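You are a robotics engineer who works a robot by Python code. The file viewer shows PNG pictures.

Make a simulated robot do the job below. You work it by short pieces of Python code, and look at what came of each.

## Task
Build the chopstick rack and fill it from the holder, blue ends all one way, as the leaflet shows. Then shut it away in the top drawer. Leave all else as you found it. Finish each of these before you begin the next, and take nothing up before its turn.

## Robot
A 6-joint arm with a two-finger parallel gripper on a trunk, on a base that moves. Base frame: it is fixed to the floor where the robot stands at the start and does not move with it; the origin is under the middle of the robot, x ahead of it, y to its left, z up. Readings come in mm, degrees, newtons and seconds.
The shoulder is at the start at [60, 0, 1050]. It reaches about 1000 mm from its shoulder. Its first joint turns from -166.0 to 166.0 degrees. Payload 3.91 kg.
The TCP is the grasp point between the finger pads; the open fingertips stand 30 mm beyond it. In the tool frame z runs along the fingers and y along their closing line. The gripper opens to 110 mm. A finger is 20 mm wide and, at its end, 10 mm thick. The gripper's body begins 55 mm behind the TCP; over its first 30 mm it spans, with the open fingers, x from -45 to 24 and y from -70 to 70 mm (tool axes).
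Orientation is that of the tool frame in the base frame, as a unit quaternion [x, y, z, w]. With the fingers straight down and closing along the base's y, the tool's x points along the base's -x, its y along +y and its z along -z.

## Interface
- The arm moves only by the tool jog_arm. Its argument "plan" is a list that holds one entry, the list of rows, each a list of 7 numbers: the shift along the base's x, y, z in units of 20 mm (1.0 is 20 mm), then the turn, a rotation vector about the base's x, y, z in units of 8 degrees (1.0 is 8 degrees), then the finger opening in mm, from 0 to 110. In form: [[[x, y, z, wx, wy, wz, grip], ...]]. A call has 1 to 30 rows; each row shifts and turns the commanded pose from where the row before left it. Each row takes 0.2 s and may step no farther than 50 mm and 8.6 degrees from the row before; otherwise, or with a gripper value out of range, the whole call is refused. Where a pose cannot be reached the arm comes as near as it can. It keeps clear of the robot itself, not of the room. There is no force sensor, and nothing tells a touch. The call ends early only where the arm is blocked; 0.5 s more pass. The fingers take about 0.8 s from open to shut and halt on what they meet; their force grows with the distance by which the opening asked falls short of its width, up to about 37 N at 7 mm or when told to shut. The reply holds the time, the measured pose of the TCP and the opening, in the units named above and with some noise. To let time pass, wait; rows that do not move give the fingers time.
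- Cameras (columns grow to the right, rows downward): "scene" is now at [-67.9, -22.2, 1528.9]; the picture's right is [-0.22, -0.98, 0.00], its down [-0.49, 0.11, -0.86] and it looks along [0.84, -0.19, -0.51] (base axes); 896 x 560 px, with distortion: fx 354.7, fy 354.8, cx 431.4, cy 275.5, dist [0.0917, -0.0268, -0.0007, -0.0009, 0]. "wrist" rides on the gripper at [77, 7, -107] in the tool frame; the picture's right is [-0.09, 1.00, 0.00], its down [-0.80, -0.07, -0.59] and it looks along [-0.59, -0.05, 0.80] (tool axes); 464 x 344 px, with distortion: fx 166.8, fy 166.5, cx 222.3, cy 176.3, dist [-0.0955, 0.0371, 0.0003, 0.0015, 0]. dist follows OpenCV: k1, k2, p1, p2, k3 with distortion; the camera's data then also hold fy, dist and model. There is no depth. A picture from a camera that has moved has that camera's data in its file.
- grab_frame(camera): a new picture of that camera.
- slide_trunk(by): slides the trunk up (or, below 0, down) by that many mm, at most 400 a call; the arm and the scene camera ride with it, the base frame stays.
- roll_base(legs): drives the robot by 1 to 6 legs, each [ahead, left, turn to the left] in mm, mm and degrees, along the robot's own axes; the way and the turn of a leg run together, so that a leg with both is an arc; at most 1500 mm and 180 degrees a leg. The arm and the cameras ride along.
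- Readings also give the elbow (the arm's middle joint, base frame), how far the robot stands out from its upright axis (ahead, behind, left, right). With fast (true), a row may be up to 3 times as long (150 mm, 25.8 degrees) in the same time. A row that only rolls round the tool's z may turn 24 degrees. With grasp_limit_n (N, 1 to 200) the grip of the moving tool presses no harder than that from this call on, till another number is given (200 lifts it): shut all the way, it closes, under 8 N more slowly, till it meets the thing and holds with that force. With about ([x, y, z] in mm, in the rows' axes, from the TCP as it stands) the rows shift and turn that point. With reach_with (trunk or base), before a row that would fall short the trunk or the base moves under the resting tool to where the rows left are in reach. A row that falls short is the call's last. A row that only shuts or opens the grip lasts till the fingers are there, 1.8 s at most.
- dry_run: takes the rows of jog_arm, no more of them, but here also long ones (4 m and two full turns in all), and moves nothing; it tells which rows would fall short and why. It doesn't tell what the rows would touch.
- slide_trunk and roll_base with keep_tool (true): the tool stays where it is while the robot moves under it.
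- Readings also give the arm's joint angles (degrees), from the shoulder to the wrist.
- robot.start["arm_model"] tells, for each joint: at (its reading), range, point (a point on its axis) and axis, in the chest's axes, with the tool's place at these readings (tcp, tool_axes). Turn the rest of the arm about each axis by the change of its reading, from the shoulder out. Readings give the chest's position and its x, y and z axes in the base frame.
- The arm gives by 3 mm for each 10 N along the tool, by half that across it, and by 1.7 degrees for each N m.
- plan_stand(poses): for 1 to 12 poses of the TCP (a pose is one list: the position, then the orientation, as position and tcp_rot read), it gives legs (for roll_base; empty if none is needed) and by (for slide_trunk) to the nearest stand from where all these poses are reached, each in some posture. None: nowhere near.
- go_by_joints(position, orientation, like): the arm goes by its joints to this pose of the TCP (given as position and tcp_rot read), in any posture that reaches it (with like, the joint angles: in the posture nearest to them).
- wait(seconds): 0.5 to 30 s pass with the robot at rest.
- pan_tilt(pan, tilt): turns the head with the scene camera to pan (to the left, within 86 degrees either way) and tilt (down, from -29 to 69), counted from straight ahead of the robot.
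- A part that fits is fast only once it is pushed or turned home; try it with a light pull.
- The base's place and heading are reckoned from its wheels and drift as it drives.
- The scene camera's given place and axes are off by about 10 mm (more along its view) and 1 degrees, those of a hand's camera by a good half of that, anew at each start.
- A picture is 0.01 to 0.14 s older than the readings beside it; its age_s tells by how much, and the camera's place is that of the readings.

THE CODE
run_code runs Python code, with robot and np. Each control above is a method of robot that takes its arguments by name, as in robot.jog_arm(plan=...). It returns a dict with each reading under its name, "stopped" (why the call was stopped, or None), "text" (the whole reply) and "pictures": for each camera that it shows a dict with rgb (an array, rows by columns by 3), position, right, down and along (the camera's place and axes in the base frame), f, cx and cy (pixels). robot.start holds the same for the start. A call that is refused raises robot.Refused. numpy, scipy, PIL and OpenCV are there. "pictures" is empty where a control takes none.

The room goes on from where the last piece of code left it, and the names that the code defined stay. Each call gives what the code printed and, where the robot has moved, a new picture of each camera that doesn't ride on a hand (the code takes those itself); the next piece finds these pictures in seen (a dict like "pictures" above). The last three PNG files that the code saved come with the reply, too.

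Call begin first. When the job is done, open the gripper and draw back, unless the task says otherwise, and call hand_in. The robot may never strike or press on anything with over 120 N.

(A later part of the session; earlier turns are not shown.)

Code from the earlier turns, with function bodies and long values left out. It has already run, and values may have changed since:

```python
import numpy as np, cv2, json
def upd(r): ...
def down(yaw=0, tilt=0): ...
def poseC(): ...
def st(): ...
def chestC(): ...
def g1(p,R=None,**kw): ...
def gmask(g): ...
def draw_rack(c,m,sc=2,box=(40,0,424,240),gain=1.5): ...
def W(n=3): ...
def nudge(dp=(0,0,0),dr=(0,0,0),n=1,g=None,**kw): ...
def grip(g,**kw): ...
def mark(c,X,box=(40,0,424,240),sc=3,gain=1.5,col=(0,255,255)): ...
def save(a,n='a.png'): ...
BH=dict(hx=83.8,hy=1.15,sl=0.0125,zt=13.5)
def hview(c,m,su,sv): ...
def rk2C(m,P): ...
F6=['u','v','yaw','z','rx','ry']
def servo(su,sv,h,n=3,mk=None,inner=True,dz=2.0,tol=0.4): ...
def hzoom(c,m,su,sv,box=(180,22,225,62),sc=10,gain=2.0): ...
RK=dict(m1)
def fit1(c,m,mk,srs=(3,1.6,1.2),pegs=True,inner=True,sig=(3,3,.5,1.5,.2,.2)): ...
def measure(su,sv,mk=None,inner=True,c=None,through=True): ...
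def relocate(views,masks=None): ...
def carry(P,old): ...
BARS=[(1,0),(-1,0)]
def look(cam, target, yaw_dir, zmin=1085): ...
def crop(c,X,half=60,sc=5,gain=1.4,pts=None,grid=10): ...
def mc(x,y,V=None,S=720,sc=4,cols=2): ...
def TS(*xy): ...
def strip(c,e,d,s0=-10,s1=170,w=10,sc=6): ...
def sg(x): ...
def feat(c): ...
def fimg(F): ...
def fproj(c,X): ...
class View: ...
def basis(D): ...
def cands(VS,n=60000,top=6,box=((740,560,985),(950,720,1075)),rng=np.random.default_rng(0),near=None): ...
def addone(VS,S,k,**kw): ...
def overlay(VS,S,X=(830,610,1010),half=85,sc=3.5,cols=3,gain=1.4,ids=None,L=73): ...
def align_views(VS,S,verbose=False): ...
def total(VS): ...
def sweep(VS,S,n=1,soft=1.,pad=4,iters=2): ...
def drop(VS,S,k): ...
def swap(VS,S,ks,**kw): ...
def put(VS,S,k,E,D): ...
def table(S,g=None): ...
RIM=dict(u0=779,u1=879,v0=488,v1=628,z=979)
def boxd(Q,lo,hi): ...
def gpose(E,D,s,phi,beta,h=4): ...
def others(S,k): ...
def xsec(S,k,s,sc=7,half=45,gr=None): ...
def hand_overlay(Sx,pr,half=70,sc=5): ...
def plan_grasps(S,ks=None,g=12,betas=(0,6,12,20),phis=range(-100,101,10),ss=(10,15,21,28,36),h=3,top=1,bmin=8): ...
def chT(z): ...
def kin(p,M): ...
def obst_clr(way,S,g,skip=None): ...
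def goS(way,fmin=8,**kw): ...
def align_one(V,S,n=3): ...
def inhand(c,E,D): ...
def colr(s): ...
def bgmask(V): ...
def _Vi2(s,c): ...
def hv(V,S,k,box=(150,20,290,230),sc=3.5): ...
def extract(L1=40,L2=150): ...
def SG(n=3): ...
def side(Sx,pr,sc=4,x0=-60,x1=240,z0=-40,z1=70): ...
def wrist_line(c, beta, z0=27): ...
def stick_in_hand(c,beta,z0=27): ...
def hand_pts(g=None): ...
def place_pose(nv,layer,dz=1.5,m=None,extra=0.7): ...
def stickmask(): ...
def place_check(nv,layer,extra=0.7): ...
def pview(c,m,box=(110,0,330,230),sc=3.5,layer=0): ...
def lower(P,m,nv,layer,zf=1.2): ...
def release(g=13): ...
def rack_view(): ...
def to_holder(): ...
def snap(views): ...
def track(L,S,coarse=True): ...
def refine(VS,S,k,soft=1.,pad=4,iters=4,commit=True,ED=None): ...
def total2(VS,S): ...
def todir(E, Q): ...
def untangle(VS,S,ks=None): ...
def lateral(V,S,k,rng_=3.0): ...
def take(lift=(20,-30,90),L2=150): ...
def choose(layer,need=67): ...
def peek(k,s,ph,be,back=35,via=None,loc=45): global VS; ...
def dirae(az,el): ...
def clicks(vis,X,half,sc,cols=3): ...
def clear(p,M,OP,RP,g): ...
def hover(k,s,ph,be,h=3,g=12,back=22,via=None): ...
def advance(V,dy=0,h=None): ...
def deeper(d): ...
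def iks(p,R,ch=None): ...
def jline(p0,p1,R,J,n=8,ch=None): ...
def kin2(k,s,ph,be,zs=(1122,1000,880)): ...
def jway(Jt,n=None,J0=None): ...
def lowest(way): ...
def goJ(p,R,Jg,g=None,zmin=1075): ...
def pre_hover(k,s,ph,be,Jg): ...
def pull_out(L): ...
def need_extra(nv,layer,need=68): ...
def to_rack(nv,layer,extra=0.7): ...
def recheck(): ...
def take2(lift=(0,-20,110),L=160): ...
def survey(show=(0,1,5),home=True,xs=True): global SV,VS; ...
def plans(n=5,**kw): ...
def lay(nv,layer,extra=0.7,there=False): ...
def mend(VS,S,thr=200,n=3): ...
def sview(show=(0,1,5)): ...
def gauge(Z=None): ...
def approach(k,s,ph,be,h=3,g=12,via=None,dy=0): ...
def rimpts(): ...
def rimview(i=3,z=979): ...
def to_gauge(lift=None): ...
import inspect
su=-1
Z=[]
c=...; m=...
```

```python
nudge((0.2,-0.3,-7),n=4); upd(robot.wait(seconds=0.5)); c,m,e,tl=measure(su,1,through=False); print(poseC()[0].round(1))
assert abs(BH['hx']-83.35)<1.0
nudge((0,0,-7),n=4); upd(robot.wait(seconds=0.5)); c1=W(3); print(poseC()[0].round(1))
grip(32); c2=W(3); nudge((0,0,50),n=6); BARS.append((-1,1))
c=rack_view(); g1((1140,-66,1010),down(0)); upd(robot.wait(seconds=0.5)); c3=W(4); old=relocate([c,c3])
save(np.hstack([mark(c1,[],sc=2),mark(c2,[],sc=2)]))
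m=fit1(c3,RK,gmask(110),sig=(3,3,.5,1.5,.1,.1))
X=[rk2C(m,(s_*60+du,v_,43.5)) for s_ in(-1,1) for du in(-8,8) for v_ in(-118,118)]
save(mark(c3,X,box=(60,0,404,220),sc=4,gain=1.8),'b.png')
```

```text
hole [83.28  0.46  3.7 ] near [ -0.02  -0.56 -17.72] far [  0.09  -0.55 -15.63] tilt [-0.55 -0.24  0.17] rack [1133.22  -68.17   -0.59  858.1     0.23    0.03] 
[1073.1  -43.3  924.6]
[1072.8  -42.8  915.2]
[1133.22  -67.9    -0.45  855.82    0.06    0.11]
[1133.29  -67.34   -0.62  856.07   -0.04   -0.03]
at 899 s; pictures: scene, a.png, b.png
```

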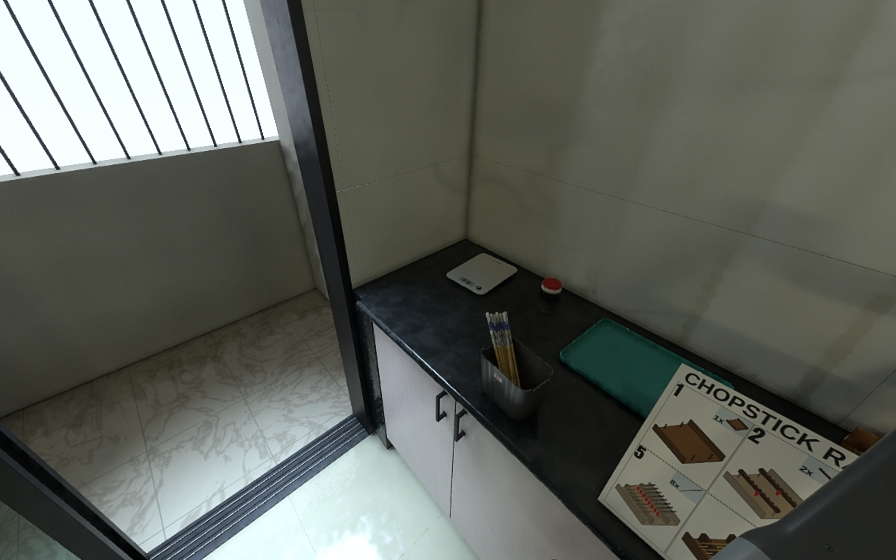

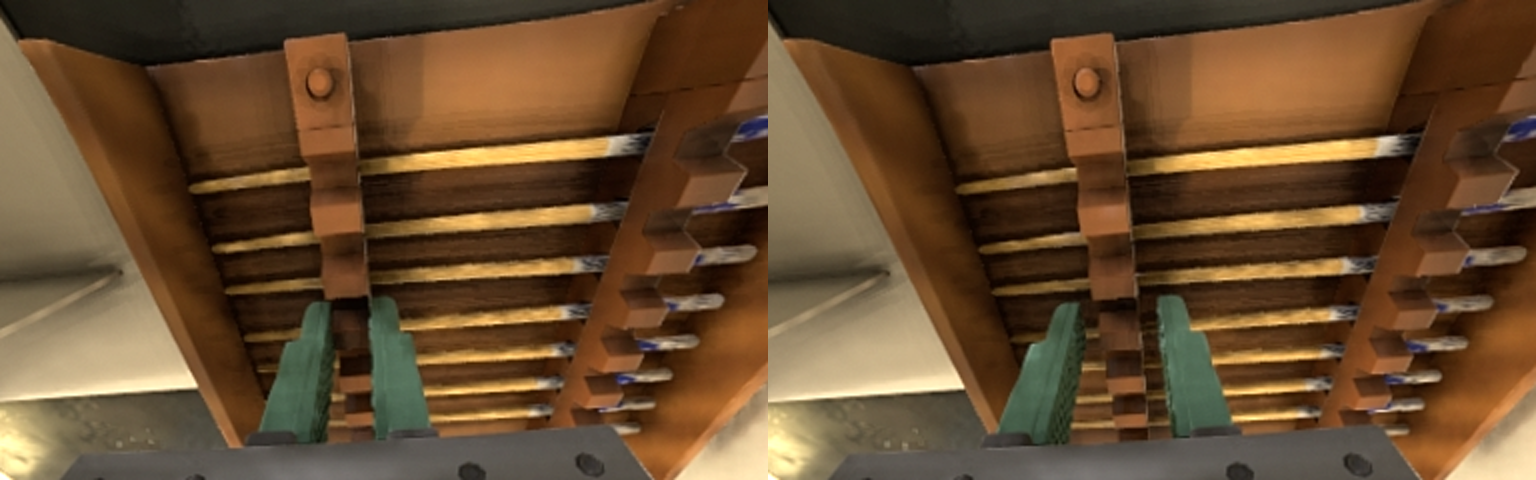

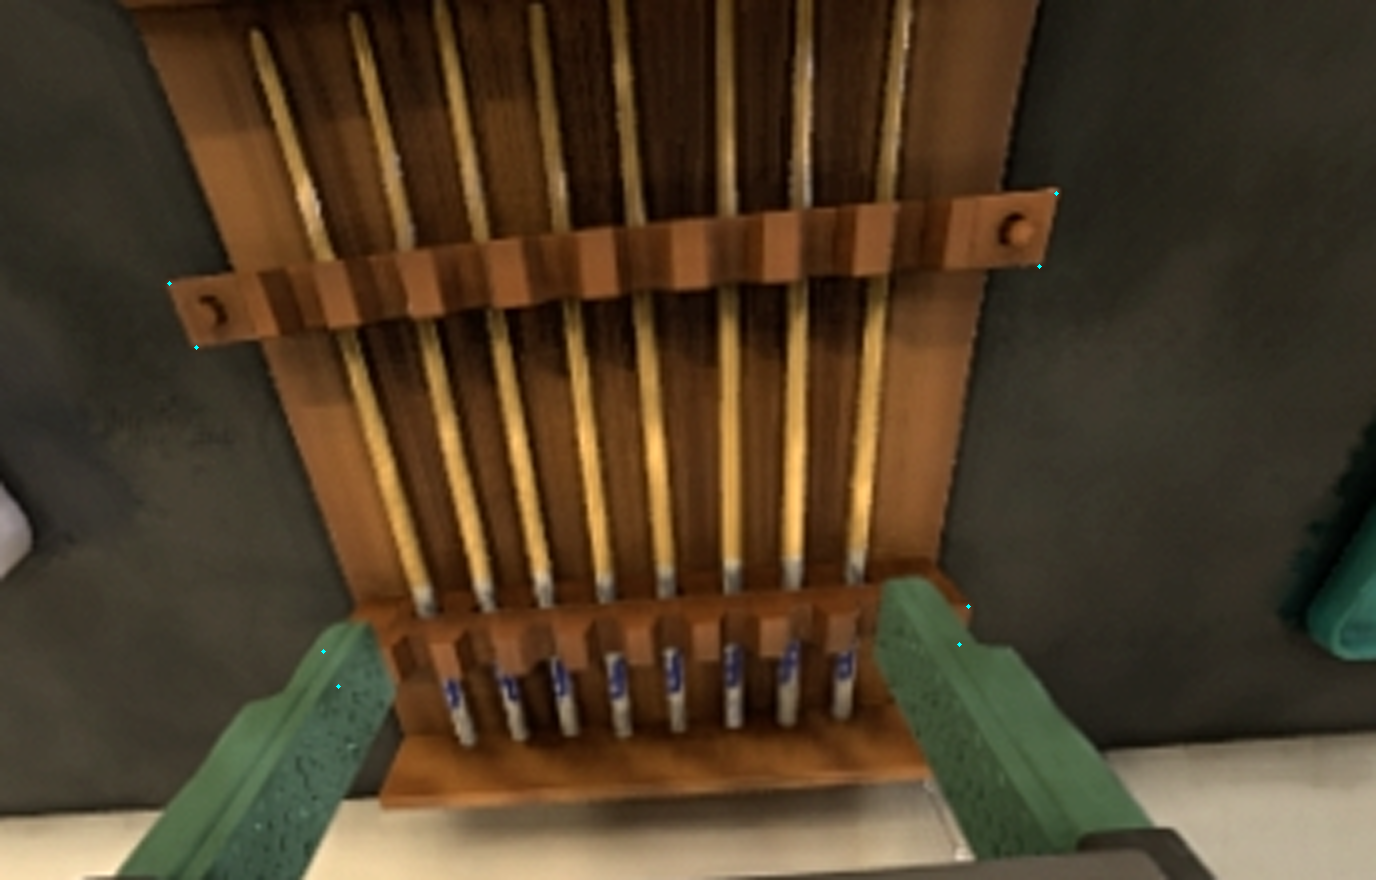

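```python
g1((1115,-66,1160),down(0))
r=upd(robot.roll_base(legs=[[-3,-145,0]])); print(r['stopped'], chestC()[0], chestC()[1].as_rotvec()*57.3)
c=rack_view(); g1((1140,-66,1010),down(0)); upd(robot.wait(seconds=0.5)); c2=W(); old=relocate([c,c2]); print({k:round(RK[k],2) for k in F6})
```

```text
None [ 429.32500187   41.32569138 1122.5       ] [ 0.05676724  0.10100223 -0.91007031]
[1132.27  -68.36   -0.54  855.79    0.03    0.12]
[1132.51  -68.19   -0.65  856.5    -0.      0.  ]
{'u': 1132.39, 'v': -68.28, 'yaw': -0.59, 'z': 856.5, 'rx': 0, 'ry': 0}
at 906 s; pictures: scene
```

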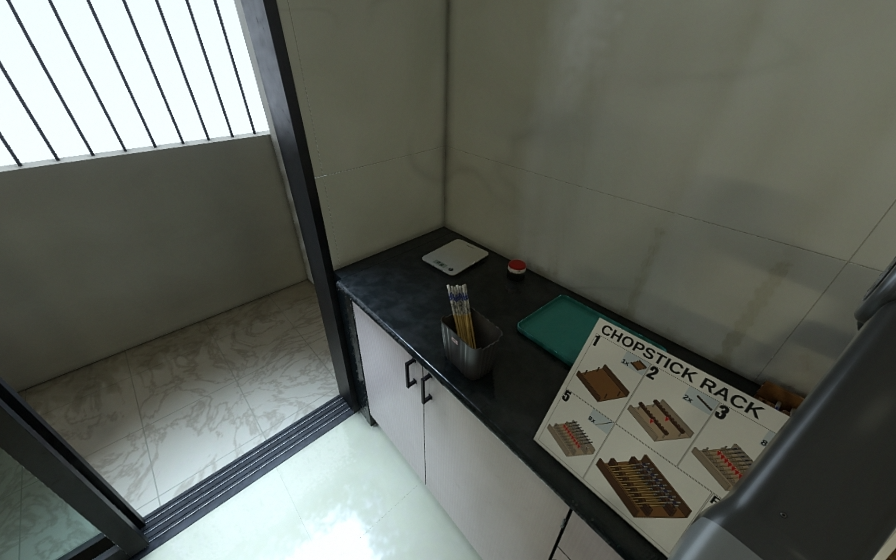

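```python
import linecache
def redefine(name,old,new):
    src=inspect.getsource(globals()[name]).replace(old,new); fn=f'<re_{name}_{np.random.randint(1e9)}>'
    linecache.cache[fn]=(len(src),None,src.splitlines(True),fn); exec(compile(src,fn,'exec'),globals())
for f in ['place_check','place_pose','lower','pview','lay']: redefine(f,'21*layer','22*layer')
LAYER=1
survey()
```

```text
moved {2: 3.0, 7: 1.6, 9: 2.1, 11: 3.1, 10: 5.5, 0: 2.4, 15: 2.0, 4: 8.4}
gain {2: 590, 7: 702, 9: 621, 11: 225, 10: 1349, 0: 520, 15: 869, 4: 88}
re-seeded 4 -2
0 [ 877.   668.3 1017.4] az 59 el 41 tip [784. 513. 860.] 521
2 [ 880.9  659.3 1018.8] az 58 el 41 tip [784. 507. 861.] 590
4 [ 888.4  653.3 1013. ] az 62 el 40 tip [803. 490. 859.] 101
7 [ 867.2  669.4 1016.3] az 62 el 40 tip [781. 507. 862.] 703
9 [ 883.2  651.1 1026.2] az 55 el 43 tip [782. 506. 864.] 624
10 [ 849.9  676.4 1028.2] az 66 el 44 tip [779. 519. 861.] 1348
11 [ 890.4  652.6 1023.4] az 57 el 42 tip [794. 503. 863.] 222
15 [ 860.1  672.3 1021.7] az 63 el 42 tip [780. 513. 861.] 868
(3.46, 10, 15, 50, 6, 3.1, 46) z [ 0.91  0.16 -0.39] [[-76, 62, 77, -92, 57, 98]]
(0.54, 9, 15, 10, 0, -0.1, 57) z [ 0.52  0.45 -0.72] [[-64, 51, 85, -79, 15, 84]]
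(-4.54, 11, 15, -70, 0, -3.4, 47) z [-0.66  0.7  -0.25] [[-41, 73, 35, 75, 89, -62]]
(-7.01, 7, 36, 0, 6, -7.3, 26) z [ 0.34  0.64 -0.69] []
(-7.13, 4, 28, -60, 6, -6.3, 27) z [-0.58  0.75 -0.31] [[-41, 70, 44, 74, 81, -68]]
at 925 s; pictures: scene, a.png
```

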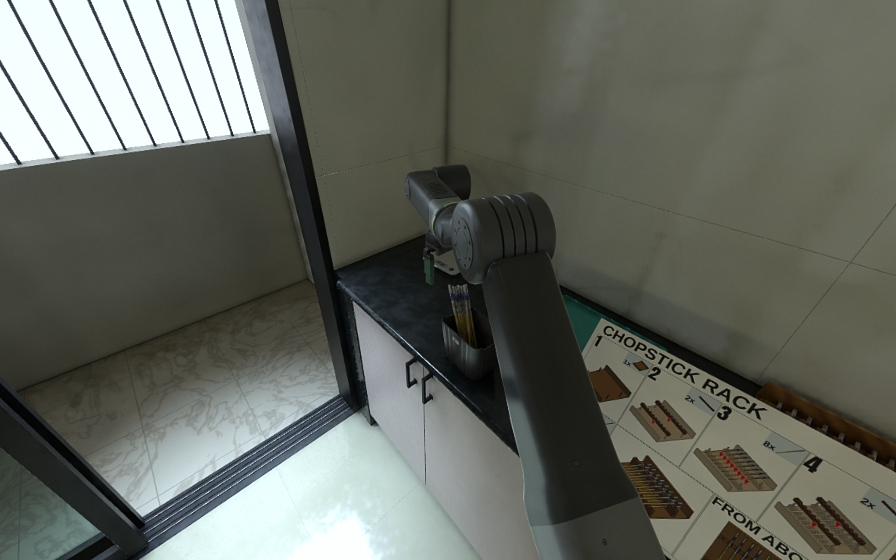

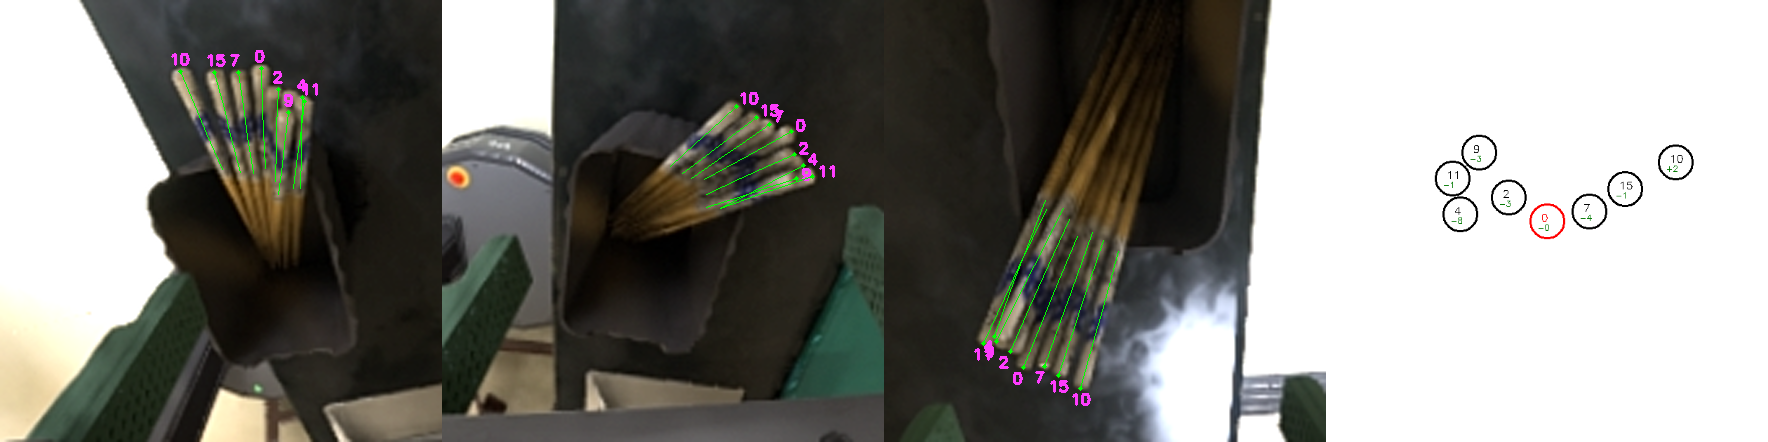

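```python
for ph in (40,50,60): kin2(10,18,ph,6,zs=(1122,))
```

```text
(10, 18, 40, 6) clear [ 2.2 38.1 47.8]
  trunk 1122 [-73.  58.  83. -98.  45. 102.] J4 -98.0 -67.0 minJ5 45.0 J6 58.0 102.0 err 0.0
(10, 18, 50, 6) clear [ 2.9 38.5 44.2]
  trunk 1122 [-76.  62.  77. -93.  57.  98.] J4 -93.0 -72.0 minJ5 57.0 J6 59.0 98.0 err 0.0
(10, 18, 60, 6) clear [ 3.6 38.7 41.9]
  trunk 1122 [-78.  67.  71. -89.  68.  95.] J4 -89.0 -76.0 minJ5 68.0 J6 56.0 95.0 err 0.0
at 925 s; pictures: none, as the robot has not moved
```

```python
g1((760,560,1220),down(20),g=12); pre_hover(10,18,50,6,[-70,50,0,90,-110,55,100])
V2=approach(10,18,50,6,h=4,g=12)
```

```text
goJ [-83.  46.  78. -79.  63.  81.] lowest 1131 clr [99. 99. 99.]
clear [ 2.  38.3 43.6]
lat -0.3 {'s': 19.3, 'y': 0.47, 'z': 40.2, 'yaw': -0.0, 'beta': -5.8} J [-77.5, 60.6, 0.0, 78.8, -91.8, 57.6, 98.5]
lat 0.09 {'s': 17.7, 'y': 0.57, 'z': 27.8, 'yaw': -0.0, 'beta': -5.9} J [-76.3, 61.6, 0.0, 77.6, -92.5, 56.8, 98.3]
at 937 s; pictures: scene, b.png
```

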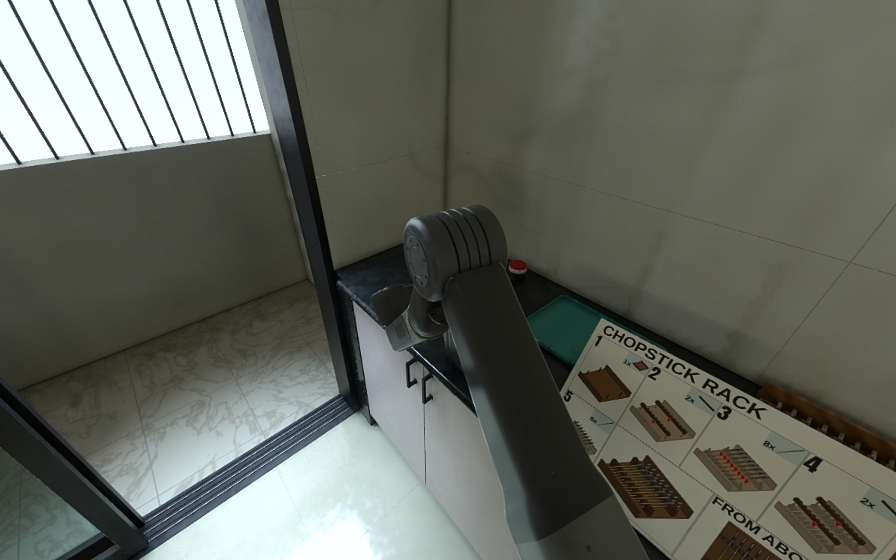

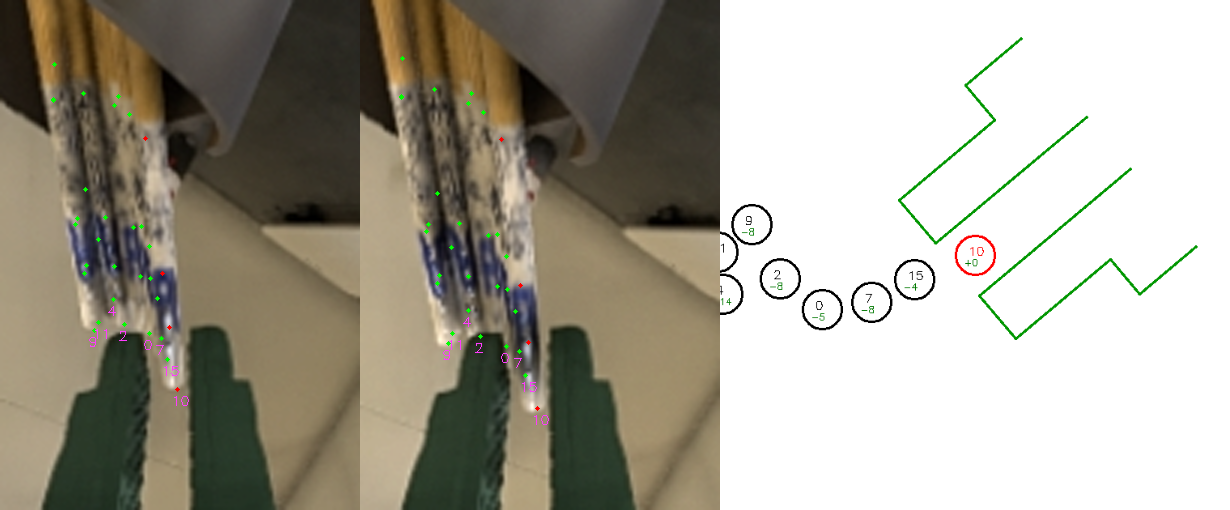

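```python
deeper(2.0); take2(L=150)
```

```text
{'s': 18.1, 'y': 0.3, 'z': 25.1, 'yaw': 0.0, 'beta': -5.8}
grip 6.0
(array([367., 293., 392., 160.]), np.float64(0.0))
grip 6.0
goJ [-70.  40.  47.   0.  93. 114.] lowest 1091 clr [99. 99. 99.]
side fit (score,z,beta) [11.8 27.5 -4.5] planned -6
{'s': 16.1, 'psi': 0.07, 'beta': -5.0, 'z': 24.8, 'warm': 0.22, 'bg': 0.02, 'held': 1.0} grip 6.0
{84: 0.7, 60: 0.7, 36: 0.7, 12: 0.7, -12: 0.7, -36: 0.7, -60: 0.7, -84: 0.7}
at 953 s; pictures: scene, a.png
```

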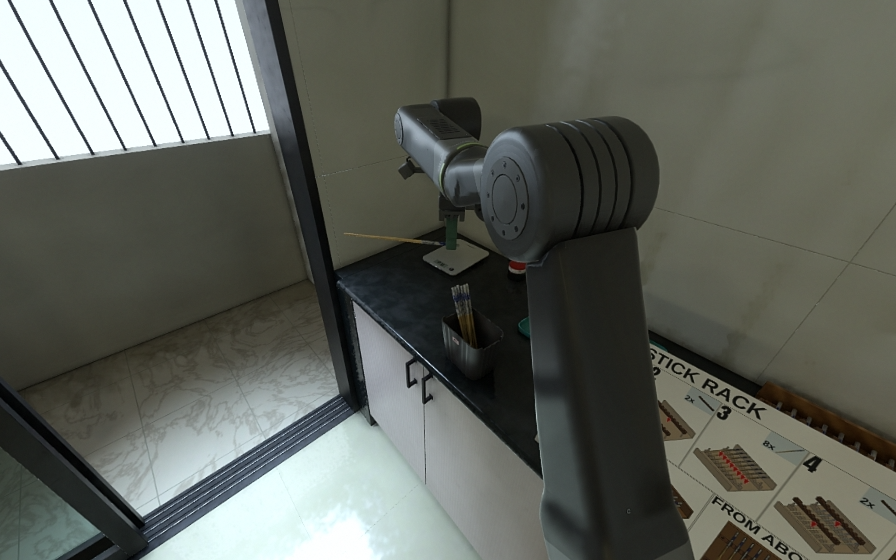

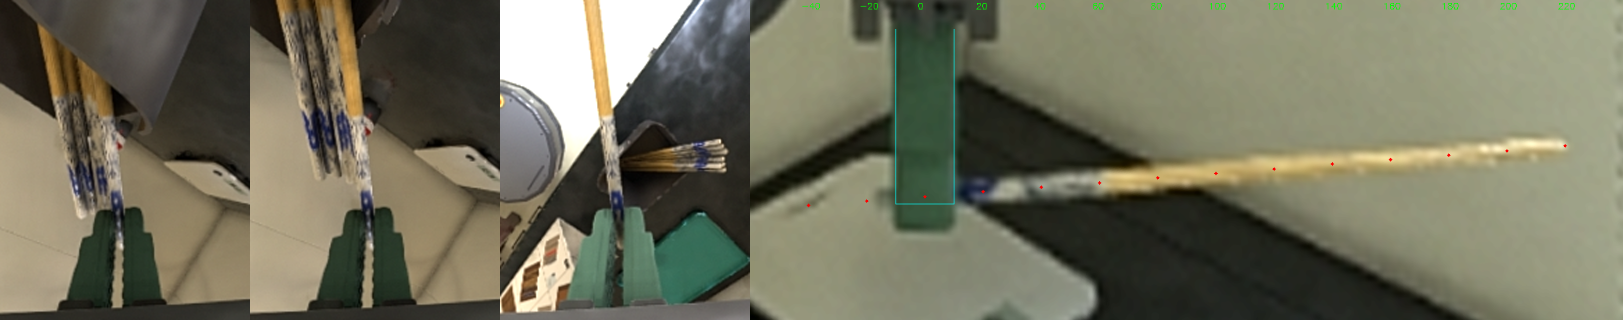

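```python
c=lay(84,LAYER,extra=need_extra(84,LAYER))
```

```text
room 104
rack [1132.8  -68.7   -0.5  856.9   -0.     0. ] end u 120.0 dv far/near [-0.1  0.7] z far/near [25.1 24.4]
rack [1132.7  -68.8   -0.5  856.6   -0.    -0. ] end u 119.0 dv far/near [-0.4  0.2] z far/near [2.  1.4]
at 966 s; pictures: scene, b.png
```

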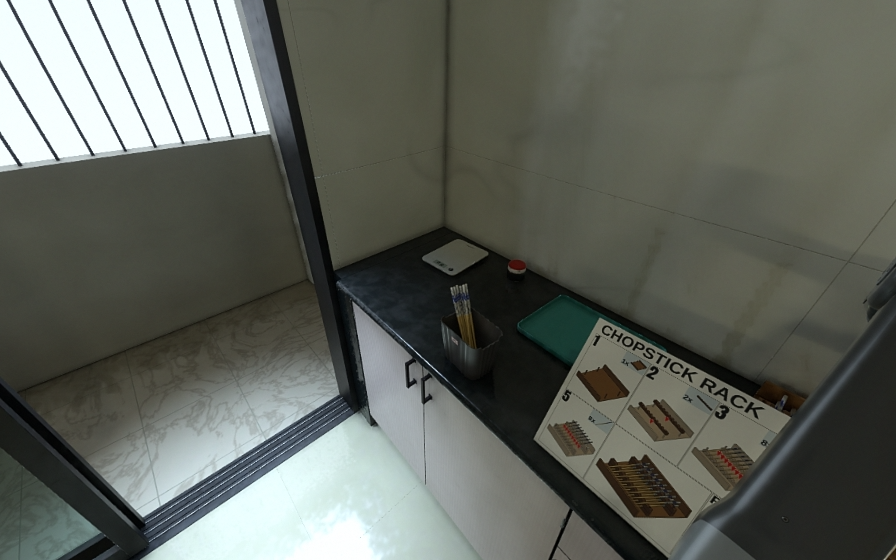

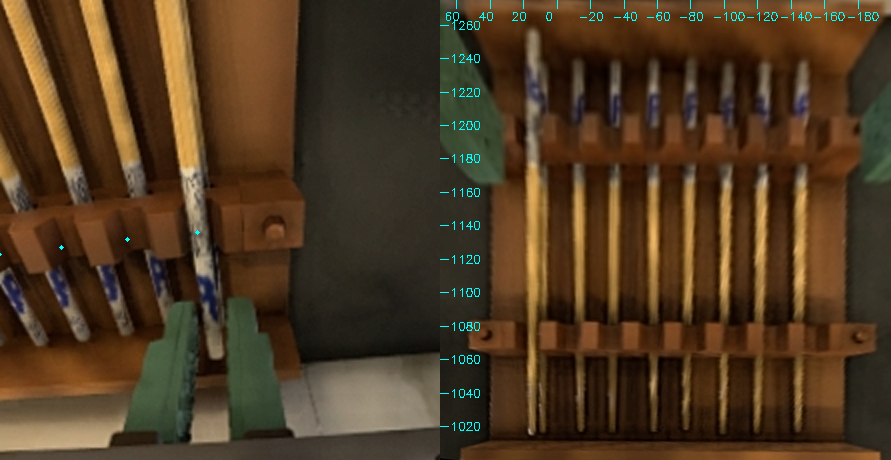

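```python
survey()
```

```text
ERR [ 2.7 -1.8 -2.9] 0.4
moved {2: 1.3, 7: 0.7, 9: 0.9, 11: 3.2, 0: 1.2, 15: 4.4, 4: 4.3}
gain {2: 828, 7: 829, 9: 641, 11: 440, 0: 665, 15: 1073, 4: 11}
re-seeded 4 41
re-seeded 4 6
re-seeded 4 -25
0 [ 876.2  669.2 1017.9] az 61 el 41 tip [788. 510. 861.] 651
2 [ 880.9  659.6 1020.2] az 59 el 42 tip [789. 506. 860.] 736
4 [ 886.6  654.7 1021.8] az 58 el 41 tip [790. 503. 863.] 111
7 [ 866.7  669.8 1016.8] az 64 el 40 tip [785. 505. 863.] 824
9 [ 884.5  650.  1026.6] az 54 el 43 tip [782. 507. 864.] 192
11 [ 892.6  650.2 1023.3] az 58 el 42 tip [799. 500. 861.] 750
15 [ 858.6  671.5 1017.6] az 65 el 40 tip [782. 505. 862.] 1086
(1.07, 15, 15, 80, 0, 2.0, 41) z [ 0.94 -0.31 -0.13] [[-80, 79, 49, -80, 91, 79]]
(0.97, 9, 28, 10, 0, 0.3, 49) z [ 0.53  0.44 -0.72] [[-63, 51, 87, -87, 15, 93]]
(-0.17, 11, 28, -90, 6, 1.0, 57) z [-0.81  0.59  0.07] [[-39, 86, 21, 89, 106, -59]]
(-6.85, 7, 36, 20, 0, -6.7, 43) z [ 0.57  0.39 -0.72] [[-67, 53, 86, -84, 22, 86]]
(-7.54, 4, 15, 50, 0, -6.7, 42) z [ 0.87 -0.05 -0.48] [[-75, 64, 68, -75, 63, 84]]
at 983 s; pictures: scene, a.png
```

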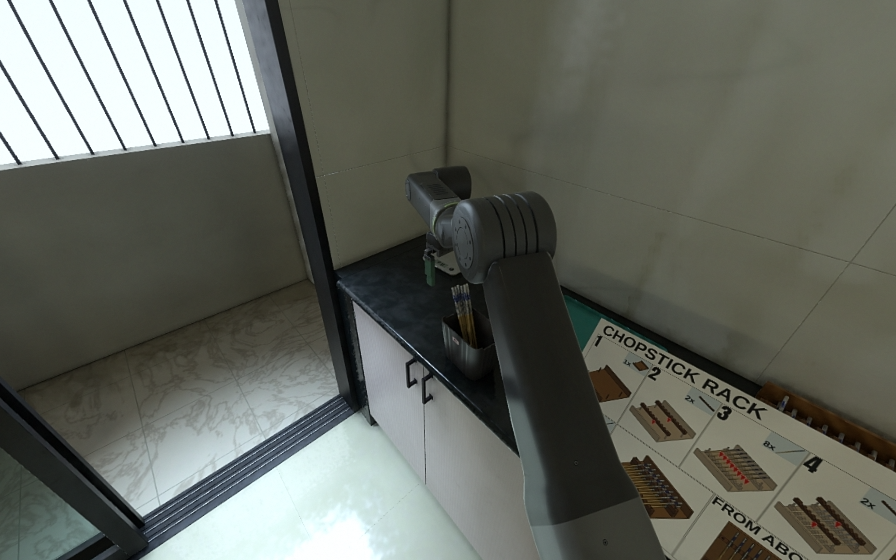

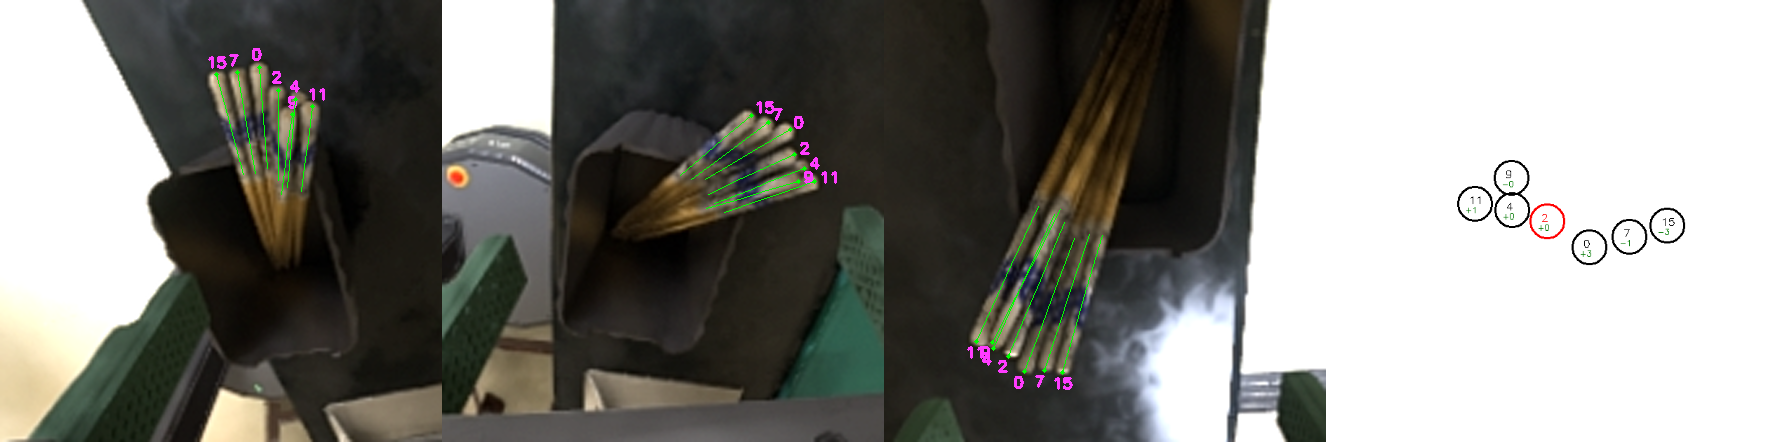

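```python
for ph in (50,60,70,80): kin2(15,17,ph,4,zs=(1122,))
```

```text
(15, 17, 50, 4) clear [-0.4 28.7 37. ]
  trunk 1122 [-76.  62.  75. -86.  57.  91.] J4 -86.0 -66.0 minJ5 57.0 J6 49.0 91.0 err 0.0
(15, 17, 60, 4) clear [ 0.3 28.9 34.5]
  trunk 1122 [-78.  67.  69. -84.  68.  88.] J4 -84.0 -71.0 minJ5 68.0 J6 46.0 88.0 err 0.0
(15, 17, 70, 4) clear [ 1.  29.  33.3]
  trunk 1122 [-79.  73.  61. -83.  79.  86.] J4 -83.0 -78.0 minJ5 79.0 J6 43.0 86.0 err 11.9
(15, 17, 80, 4) clear [ 1.4 28.9 33.1]
  trunk 1122 [-80.  79.  53. -84.  90.  83.] J4 -86.0 -81.0 minJ5 85.0 J6 45.0 83.0 err 29.4
at 983 s; pictures: none, as the robot has not moved
```

```python
kin2(15,17,64,4,zs=(1122,))
g1((760,560,1220),down(20),g=12); pre_hover(15,17,64,4,[-70,50,0,90,-110,55,100])
V2=approach(15,17,64,4,h=3.7,g=12)
```

```text
(15, 17, 64, 4) clear [ 0.6 29.  33.9]
  trunk 1122 [-79.  69.  66. -84.  73.  88.] J4 -84.0 -73.0 minJ5 73.0 J6 42.0 88.0 err 1.8
goJ [-84.  55.  64. -76.  80.  72.] lowest 1125 clr [99. 99. 99.]
clear [-0.1 28.8 33.6]
(no picture fit)
lat 0 {'s': 18.4, 'y': -0.97, 'z': 42.6, 'yaw': 0.5, 'beta': -3.7} J [-80.0, 68.6, 0.0, 66.8, -82.5, 73.4, 87.2]
(no picture fit)
lat 0 {'s': 17.3, 'y': 0.17, 'z': 26.3, 'yaw': 0.5, 'beta': -3.8} J [-78.4, 69.2, 0.0, 66.2, -83.5, 72.3, 87.2]
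at 995 s; pictures: scene, b.png
```

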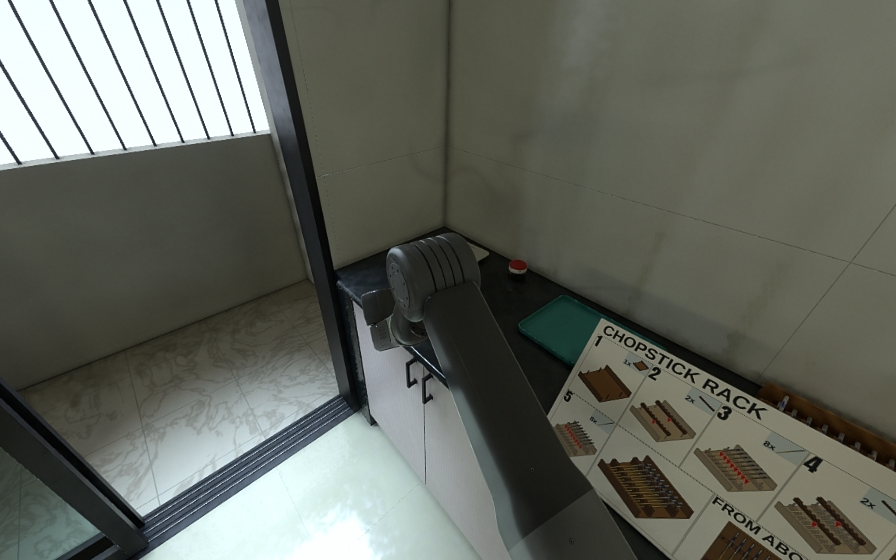

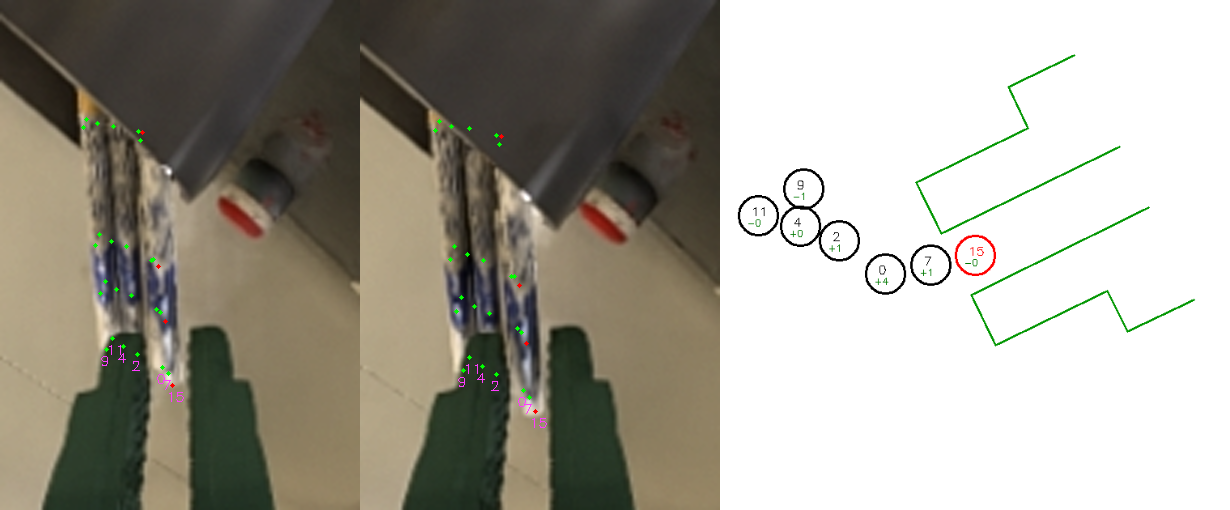

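```python
take2(L=145)
```

```text
grip 5.5
(array([345., 325., 386., 147.]), np.float64(0.0))
grip 5.5
goJ [-70.  40.  47.   0.  93. 114.] lowest 1080 clr [99. 99. 99.]
side fit (score,z,beta) [11.8 27.5 -0.5] planned -4
{'s': 15.6, 'psi': 0.09, 'beta': -1.0, 'z': 24.8, 'warm': 0.21, 'bg': 0.02, 'held': 1.0} grip 5.5
{60: 0.7, 36: 0.7, 12: 0.7, -12: 0.7, -36: 0.7, -60: 0.7, -84: 1.7}
at 1010 s; pictures: scene, a.png
```

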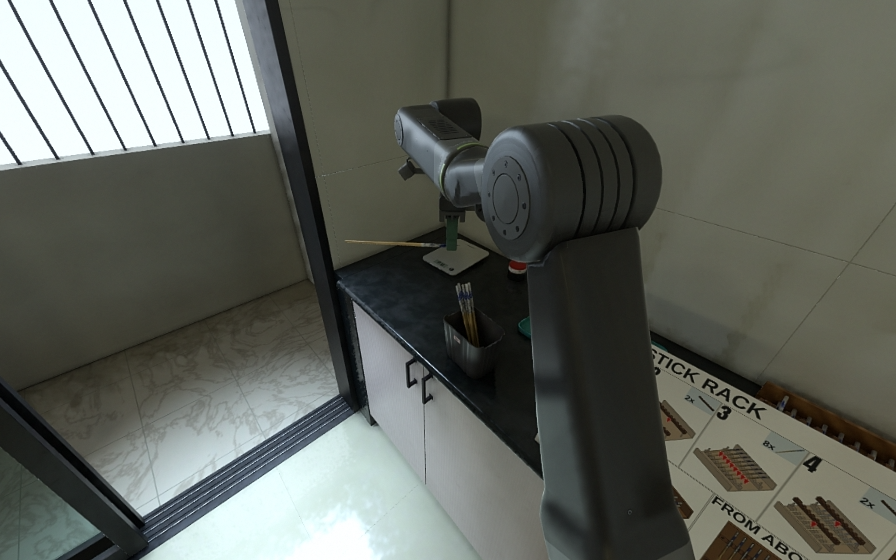

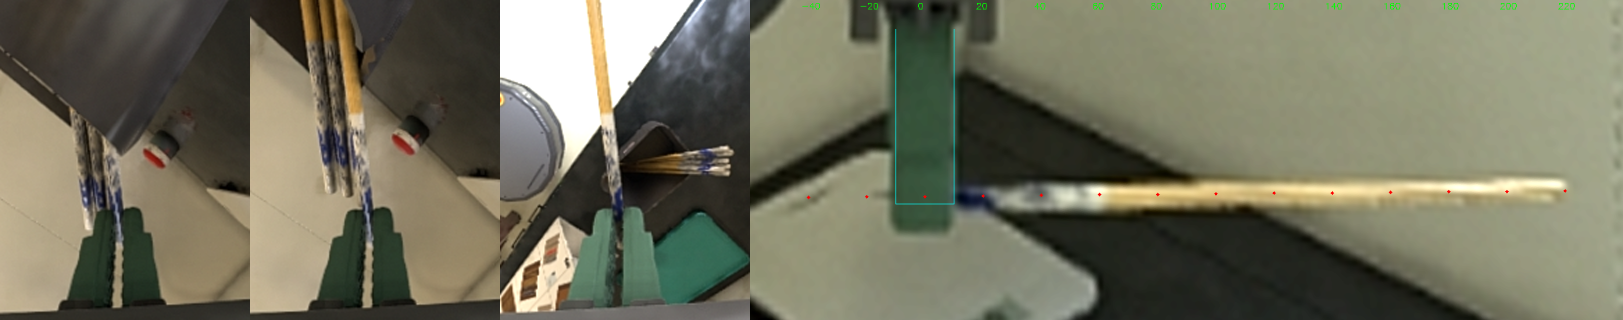

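```python
Sx=SG(4); c=W(4)
a=mark(Sx,[],box=(335,200,515,390),sc=5,gain=1.5); b=mark(c,[],box=(150,0,340,190),sc=5,gain=1.2)
save(np.hstack([a,b]))
```

```text
at 1010 s; pictures: a.png
```

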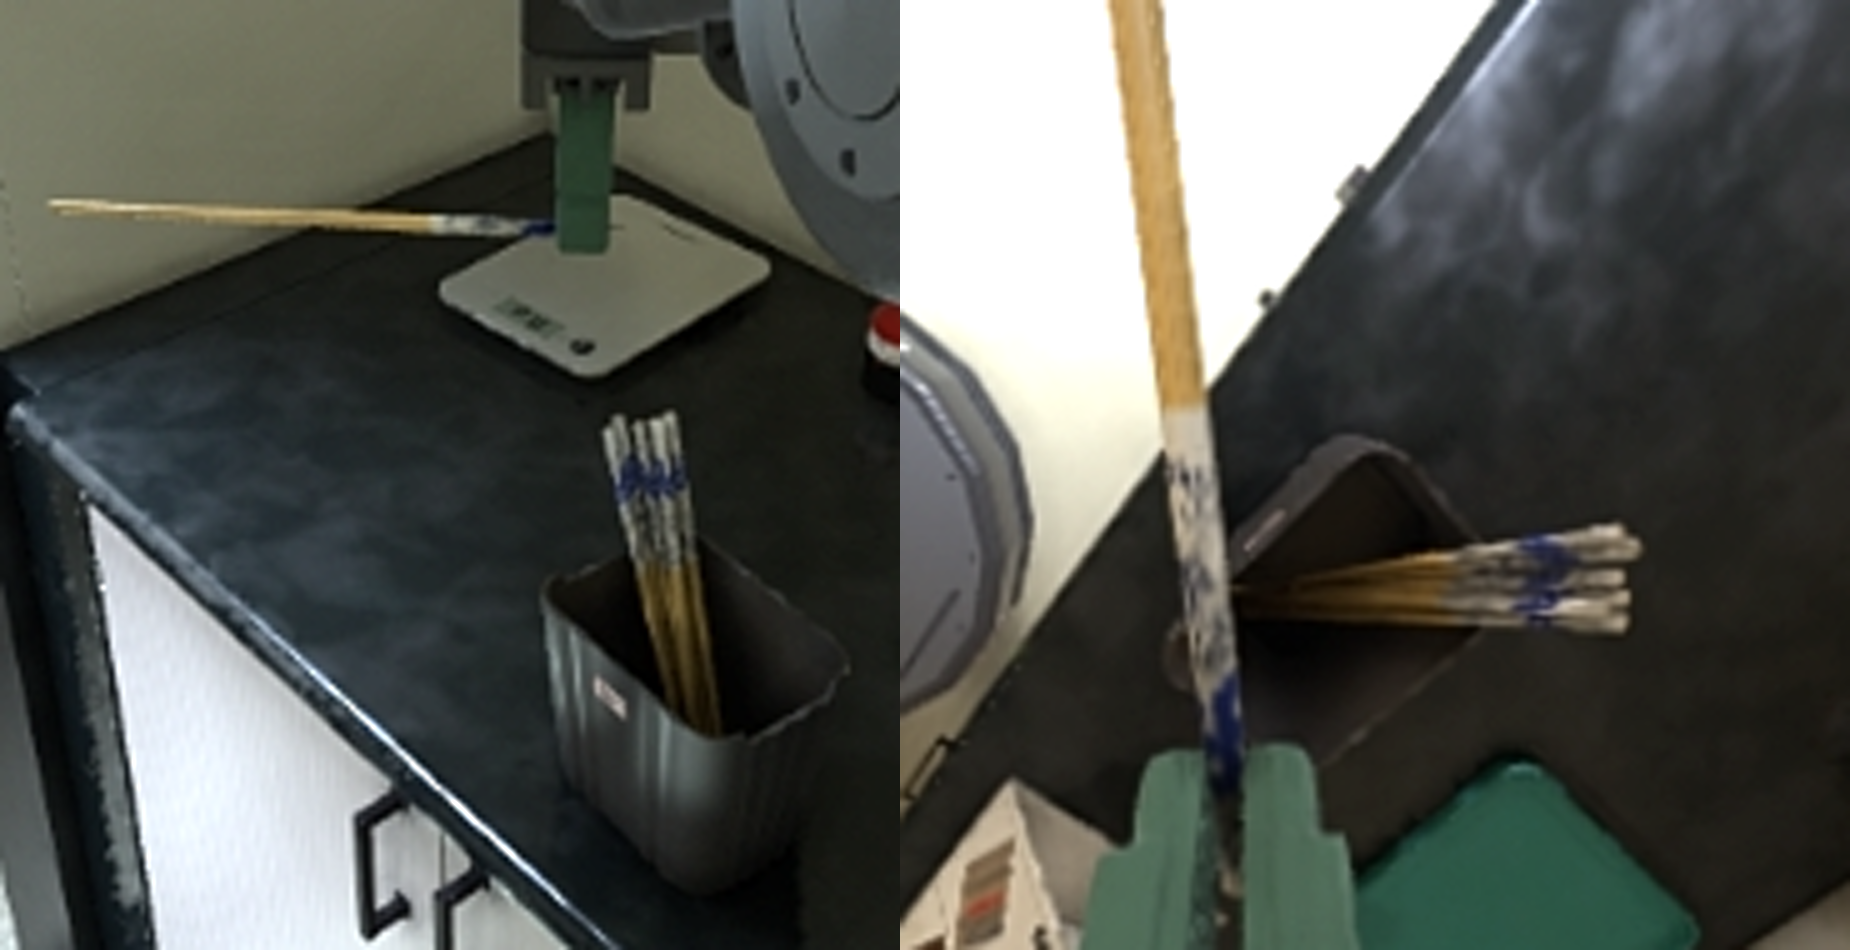

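```python
c=lay(60,LAYER,extra=need_extra(60,LAYER))
print(RIM)
survey()
```

```text
room 92
rack [1132.8  -69.1   -0.5  855.6   -0.    -0. ] end u 121.9 dv far/near [-0.6  0. ] z far/near [23.5 22.7]
rack [1133.1  -67.9   -0.4  856.3   -0.    -0. ] end u 119.8 dv far/near [-1.3 -0.6] z far/near [2.3 1.7]
{'u0': 779, 'u1': 879, 'v0': 488, 'v1': 628, 'z': 979, 'yaw': -2.8, 'off': [-6, 5, 0]}
moved {2: 6.0, 7: 7.1, 9: 6.4, 11: 7.2, 0: 5.9, 4: 8.1}
gain {2: 708, 7: 804, 9: 584, 11: 755, 0: 672, 4: 240}
untangled 4 9 22
0 [ 881.4  670.9 1019.2] az 63 el 41 tip [800. 510. 861.] 742
2 [ 886.4  659.9 1020.2] az 60 el 42 tip [797. 504. 861.] 864
4 [ 893.5  655.  1021.9] az 59 el 41 tip [800. 500. 864.] 266
7 [ 873.6  670.4 1015.5] az 65 el 39 tip [795. 503. 863.] 896
9 [ 891.5  647.  1025.7] az 53 el 43 tip [786. 507. 862.] 398
11 [ 899.7  649.1 1023.8] az 59 el 43 tip [808. 499. 860.] 715
(0.83, 9, 15, 10, 0, 0.2, 54) z [ 0.54  0.43 -0.72] [[-63, 51, 85, -81, 16, 88]]
(-0.05, 11, 36, -90, 6, 1.1, 59) z [-0.81  0.58  0.07] [[-38, 87, 20, 89, 107, -59]]
(-0.55, 7, 28, 80, 0, 0.6, 27) z [ 0.94 -0.32 -0.13] [[-79, 80, 50, -80, 90, 80]]
(-7.08, 2, 15, 30, 6, -7.0, 30) z [ 0.76  0.32 -0.57] [[-68, 56, 83, -96, 35, 100]]
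(-7.31, 0, 15, 30, 0, -6.9, 45) z [ 0.7   0.28 -0.65] [[-70, 56, 78, -80, 34, 83]]
at 1043 s; pictures: scene, b.png, a.png
```

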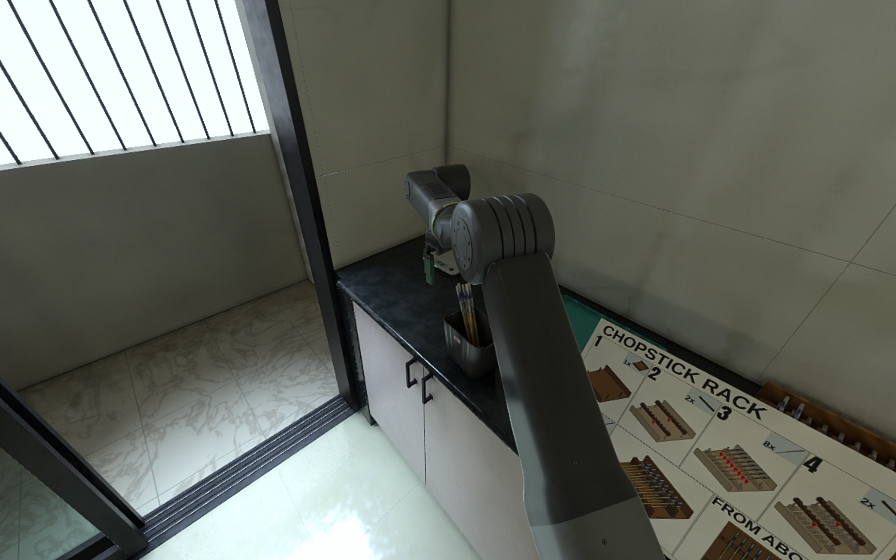

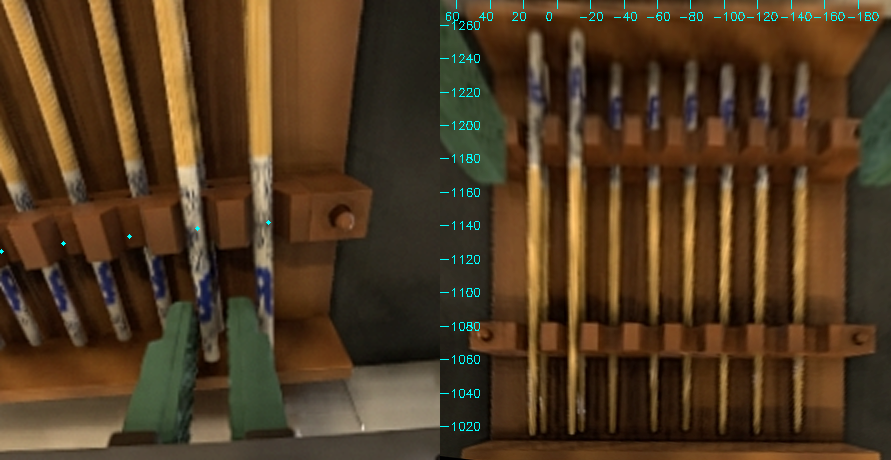

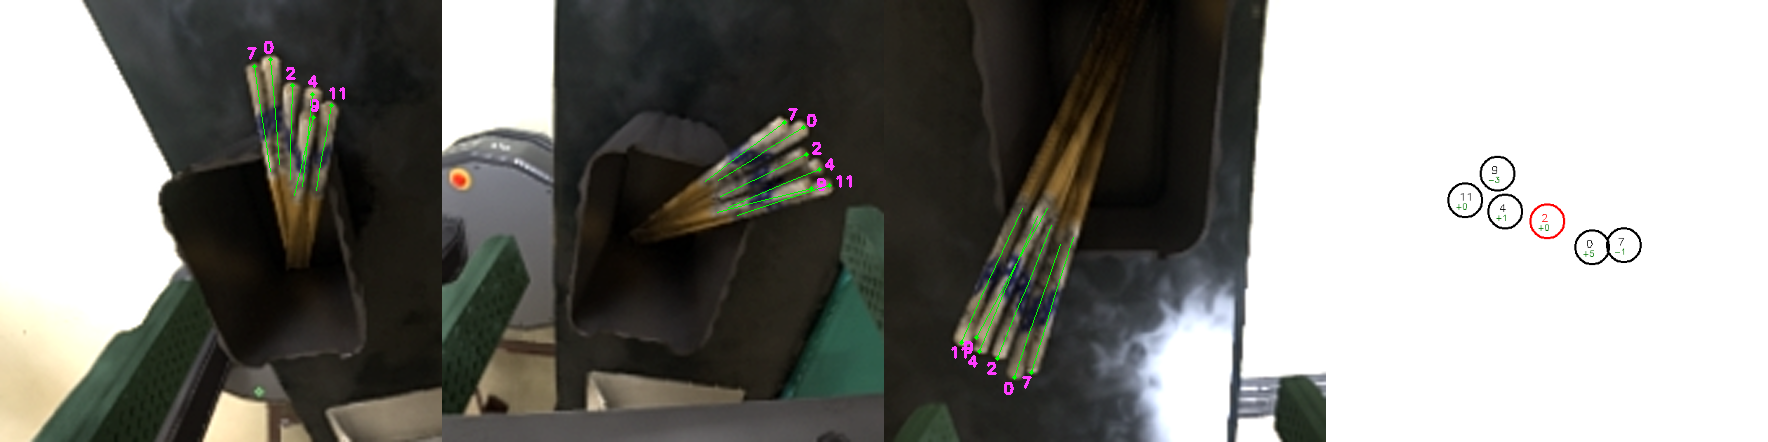

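```python
save(np.hstack([rimview(i) for i in (0,1,3)]))
```

```text
at 1043 s; pictures: a.png
```

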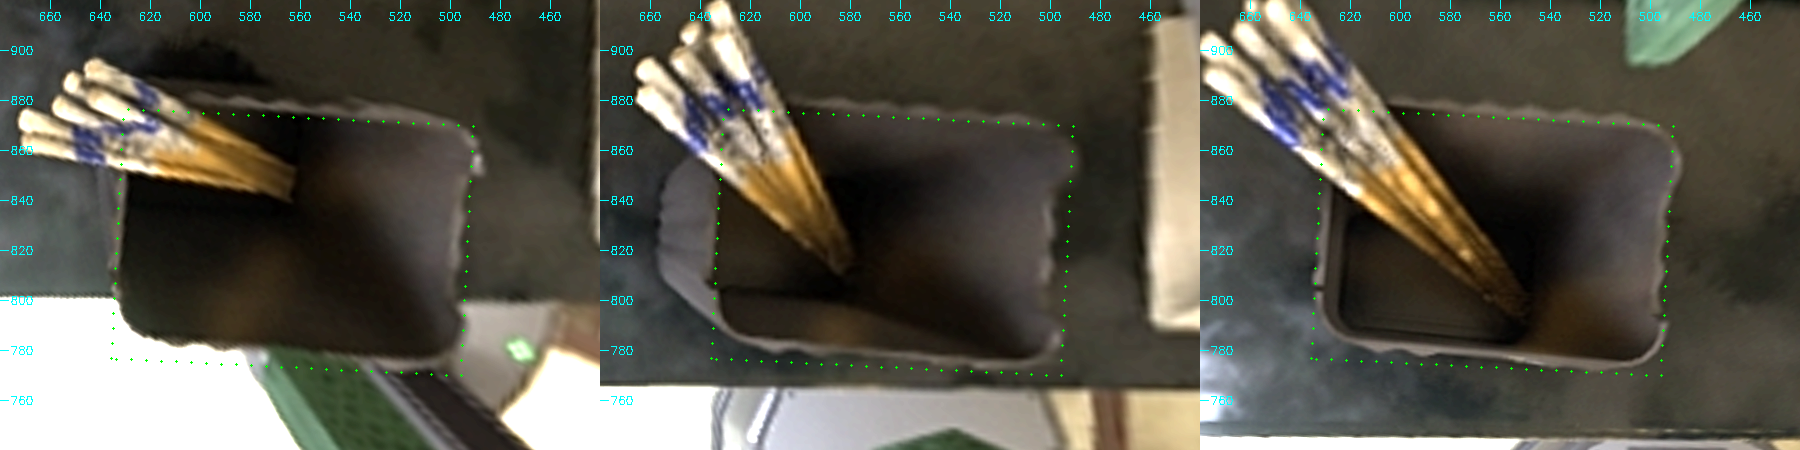

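```python
RIM['off']=[-1,4,0]; RIM['yaw']=-3.5
for ph in (-30,-20,-10,0,10,20,30): kin2(9,18,ph,5,zs=(1122,))
```

```text
(9, 18, -30, 5) clear [-5.5 22.7 31.6]
  trunk 1122 [-48.  52.  68.  71.  36. -69.] J4 44.0 71.0 minJ5 36.0 J6 -69.0 -31.0 err 0.0
(9, 18, -20, 5) clear [-4.2 23.8 36.8]
  trunk 1122 [-53.  50.  71.  64.  23. -61.] J4 30.0 64.0 minJ5 23.0 J6 -61.0 -20.0 err 0.0
(9, 18, -10, 5) clear [-2.7 24.7 40. ]
  trunk 1122 [-59.  49.  75.  39.  10. -34.] J4 11.0 39.0 minJ5 10.0 J6 -34.0 -4.0 err 0.0
(9, 18, 0, 5) clear [-1.3 25.3 40.5]
(9, 18, 10, 5) clear [-0.6 25.3 39.3]
  trunk 1122 [ -60.   51.   88. -113.   15.  117.] J4 -113.0 -33.0 minJ5 15.0 J6 35.0 117.0 err 0.0
(9, 18, 20, 5) clear [-2.5 24.8 39.3]
  trunk 1122 [-65.  53.  86. -97.  28. 105.] J4 -97.0 -47.0 minJ5 28.0 J6 47.0 105.0 err 0.0
(9, 18, 30, 5) clear [-4.6 24.1 39.6]
  trunk 1122 [-70.  56.  82. -89.  41.  99.] J4 -89.0 -56.0 minJ5 41.0 J6 53.0 99.0 err 0.0
at 1043 s; pictures: none, as the robot has not moved
```

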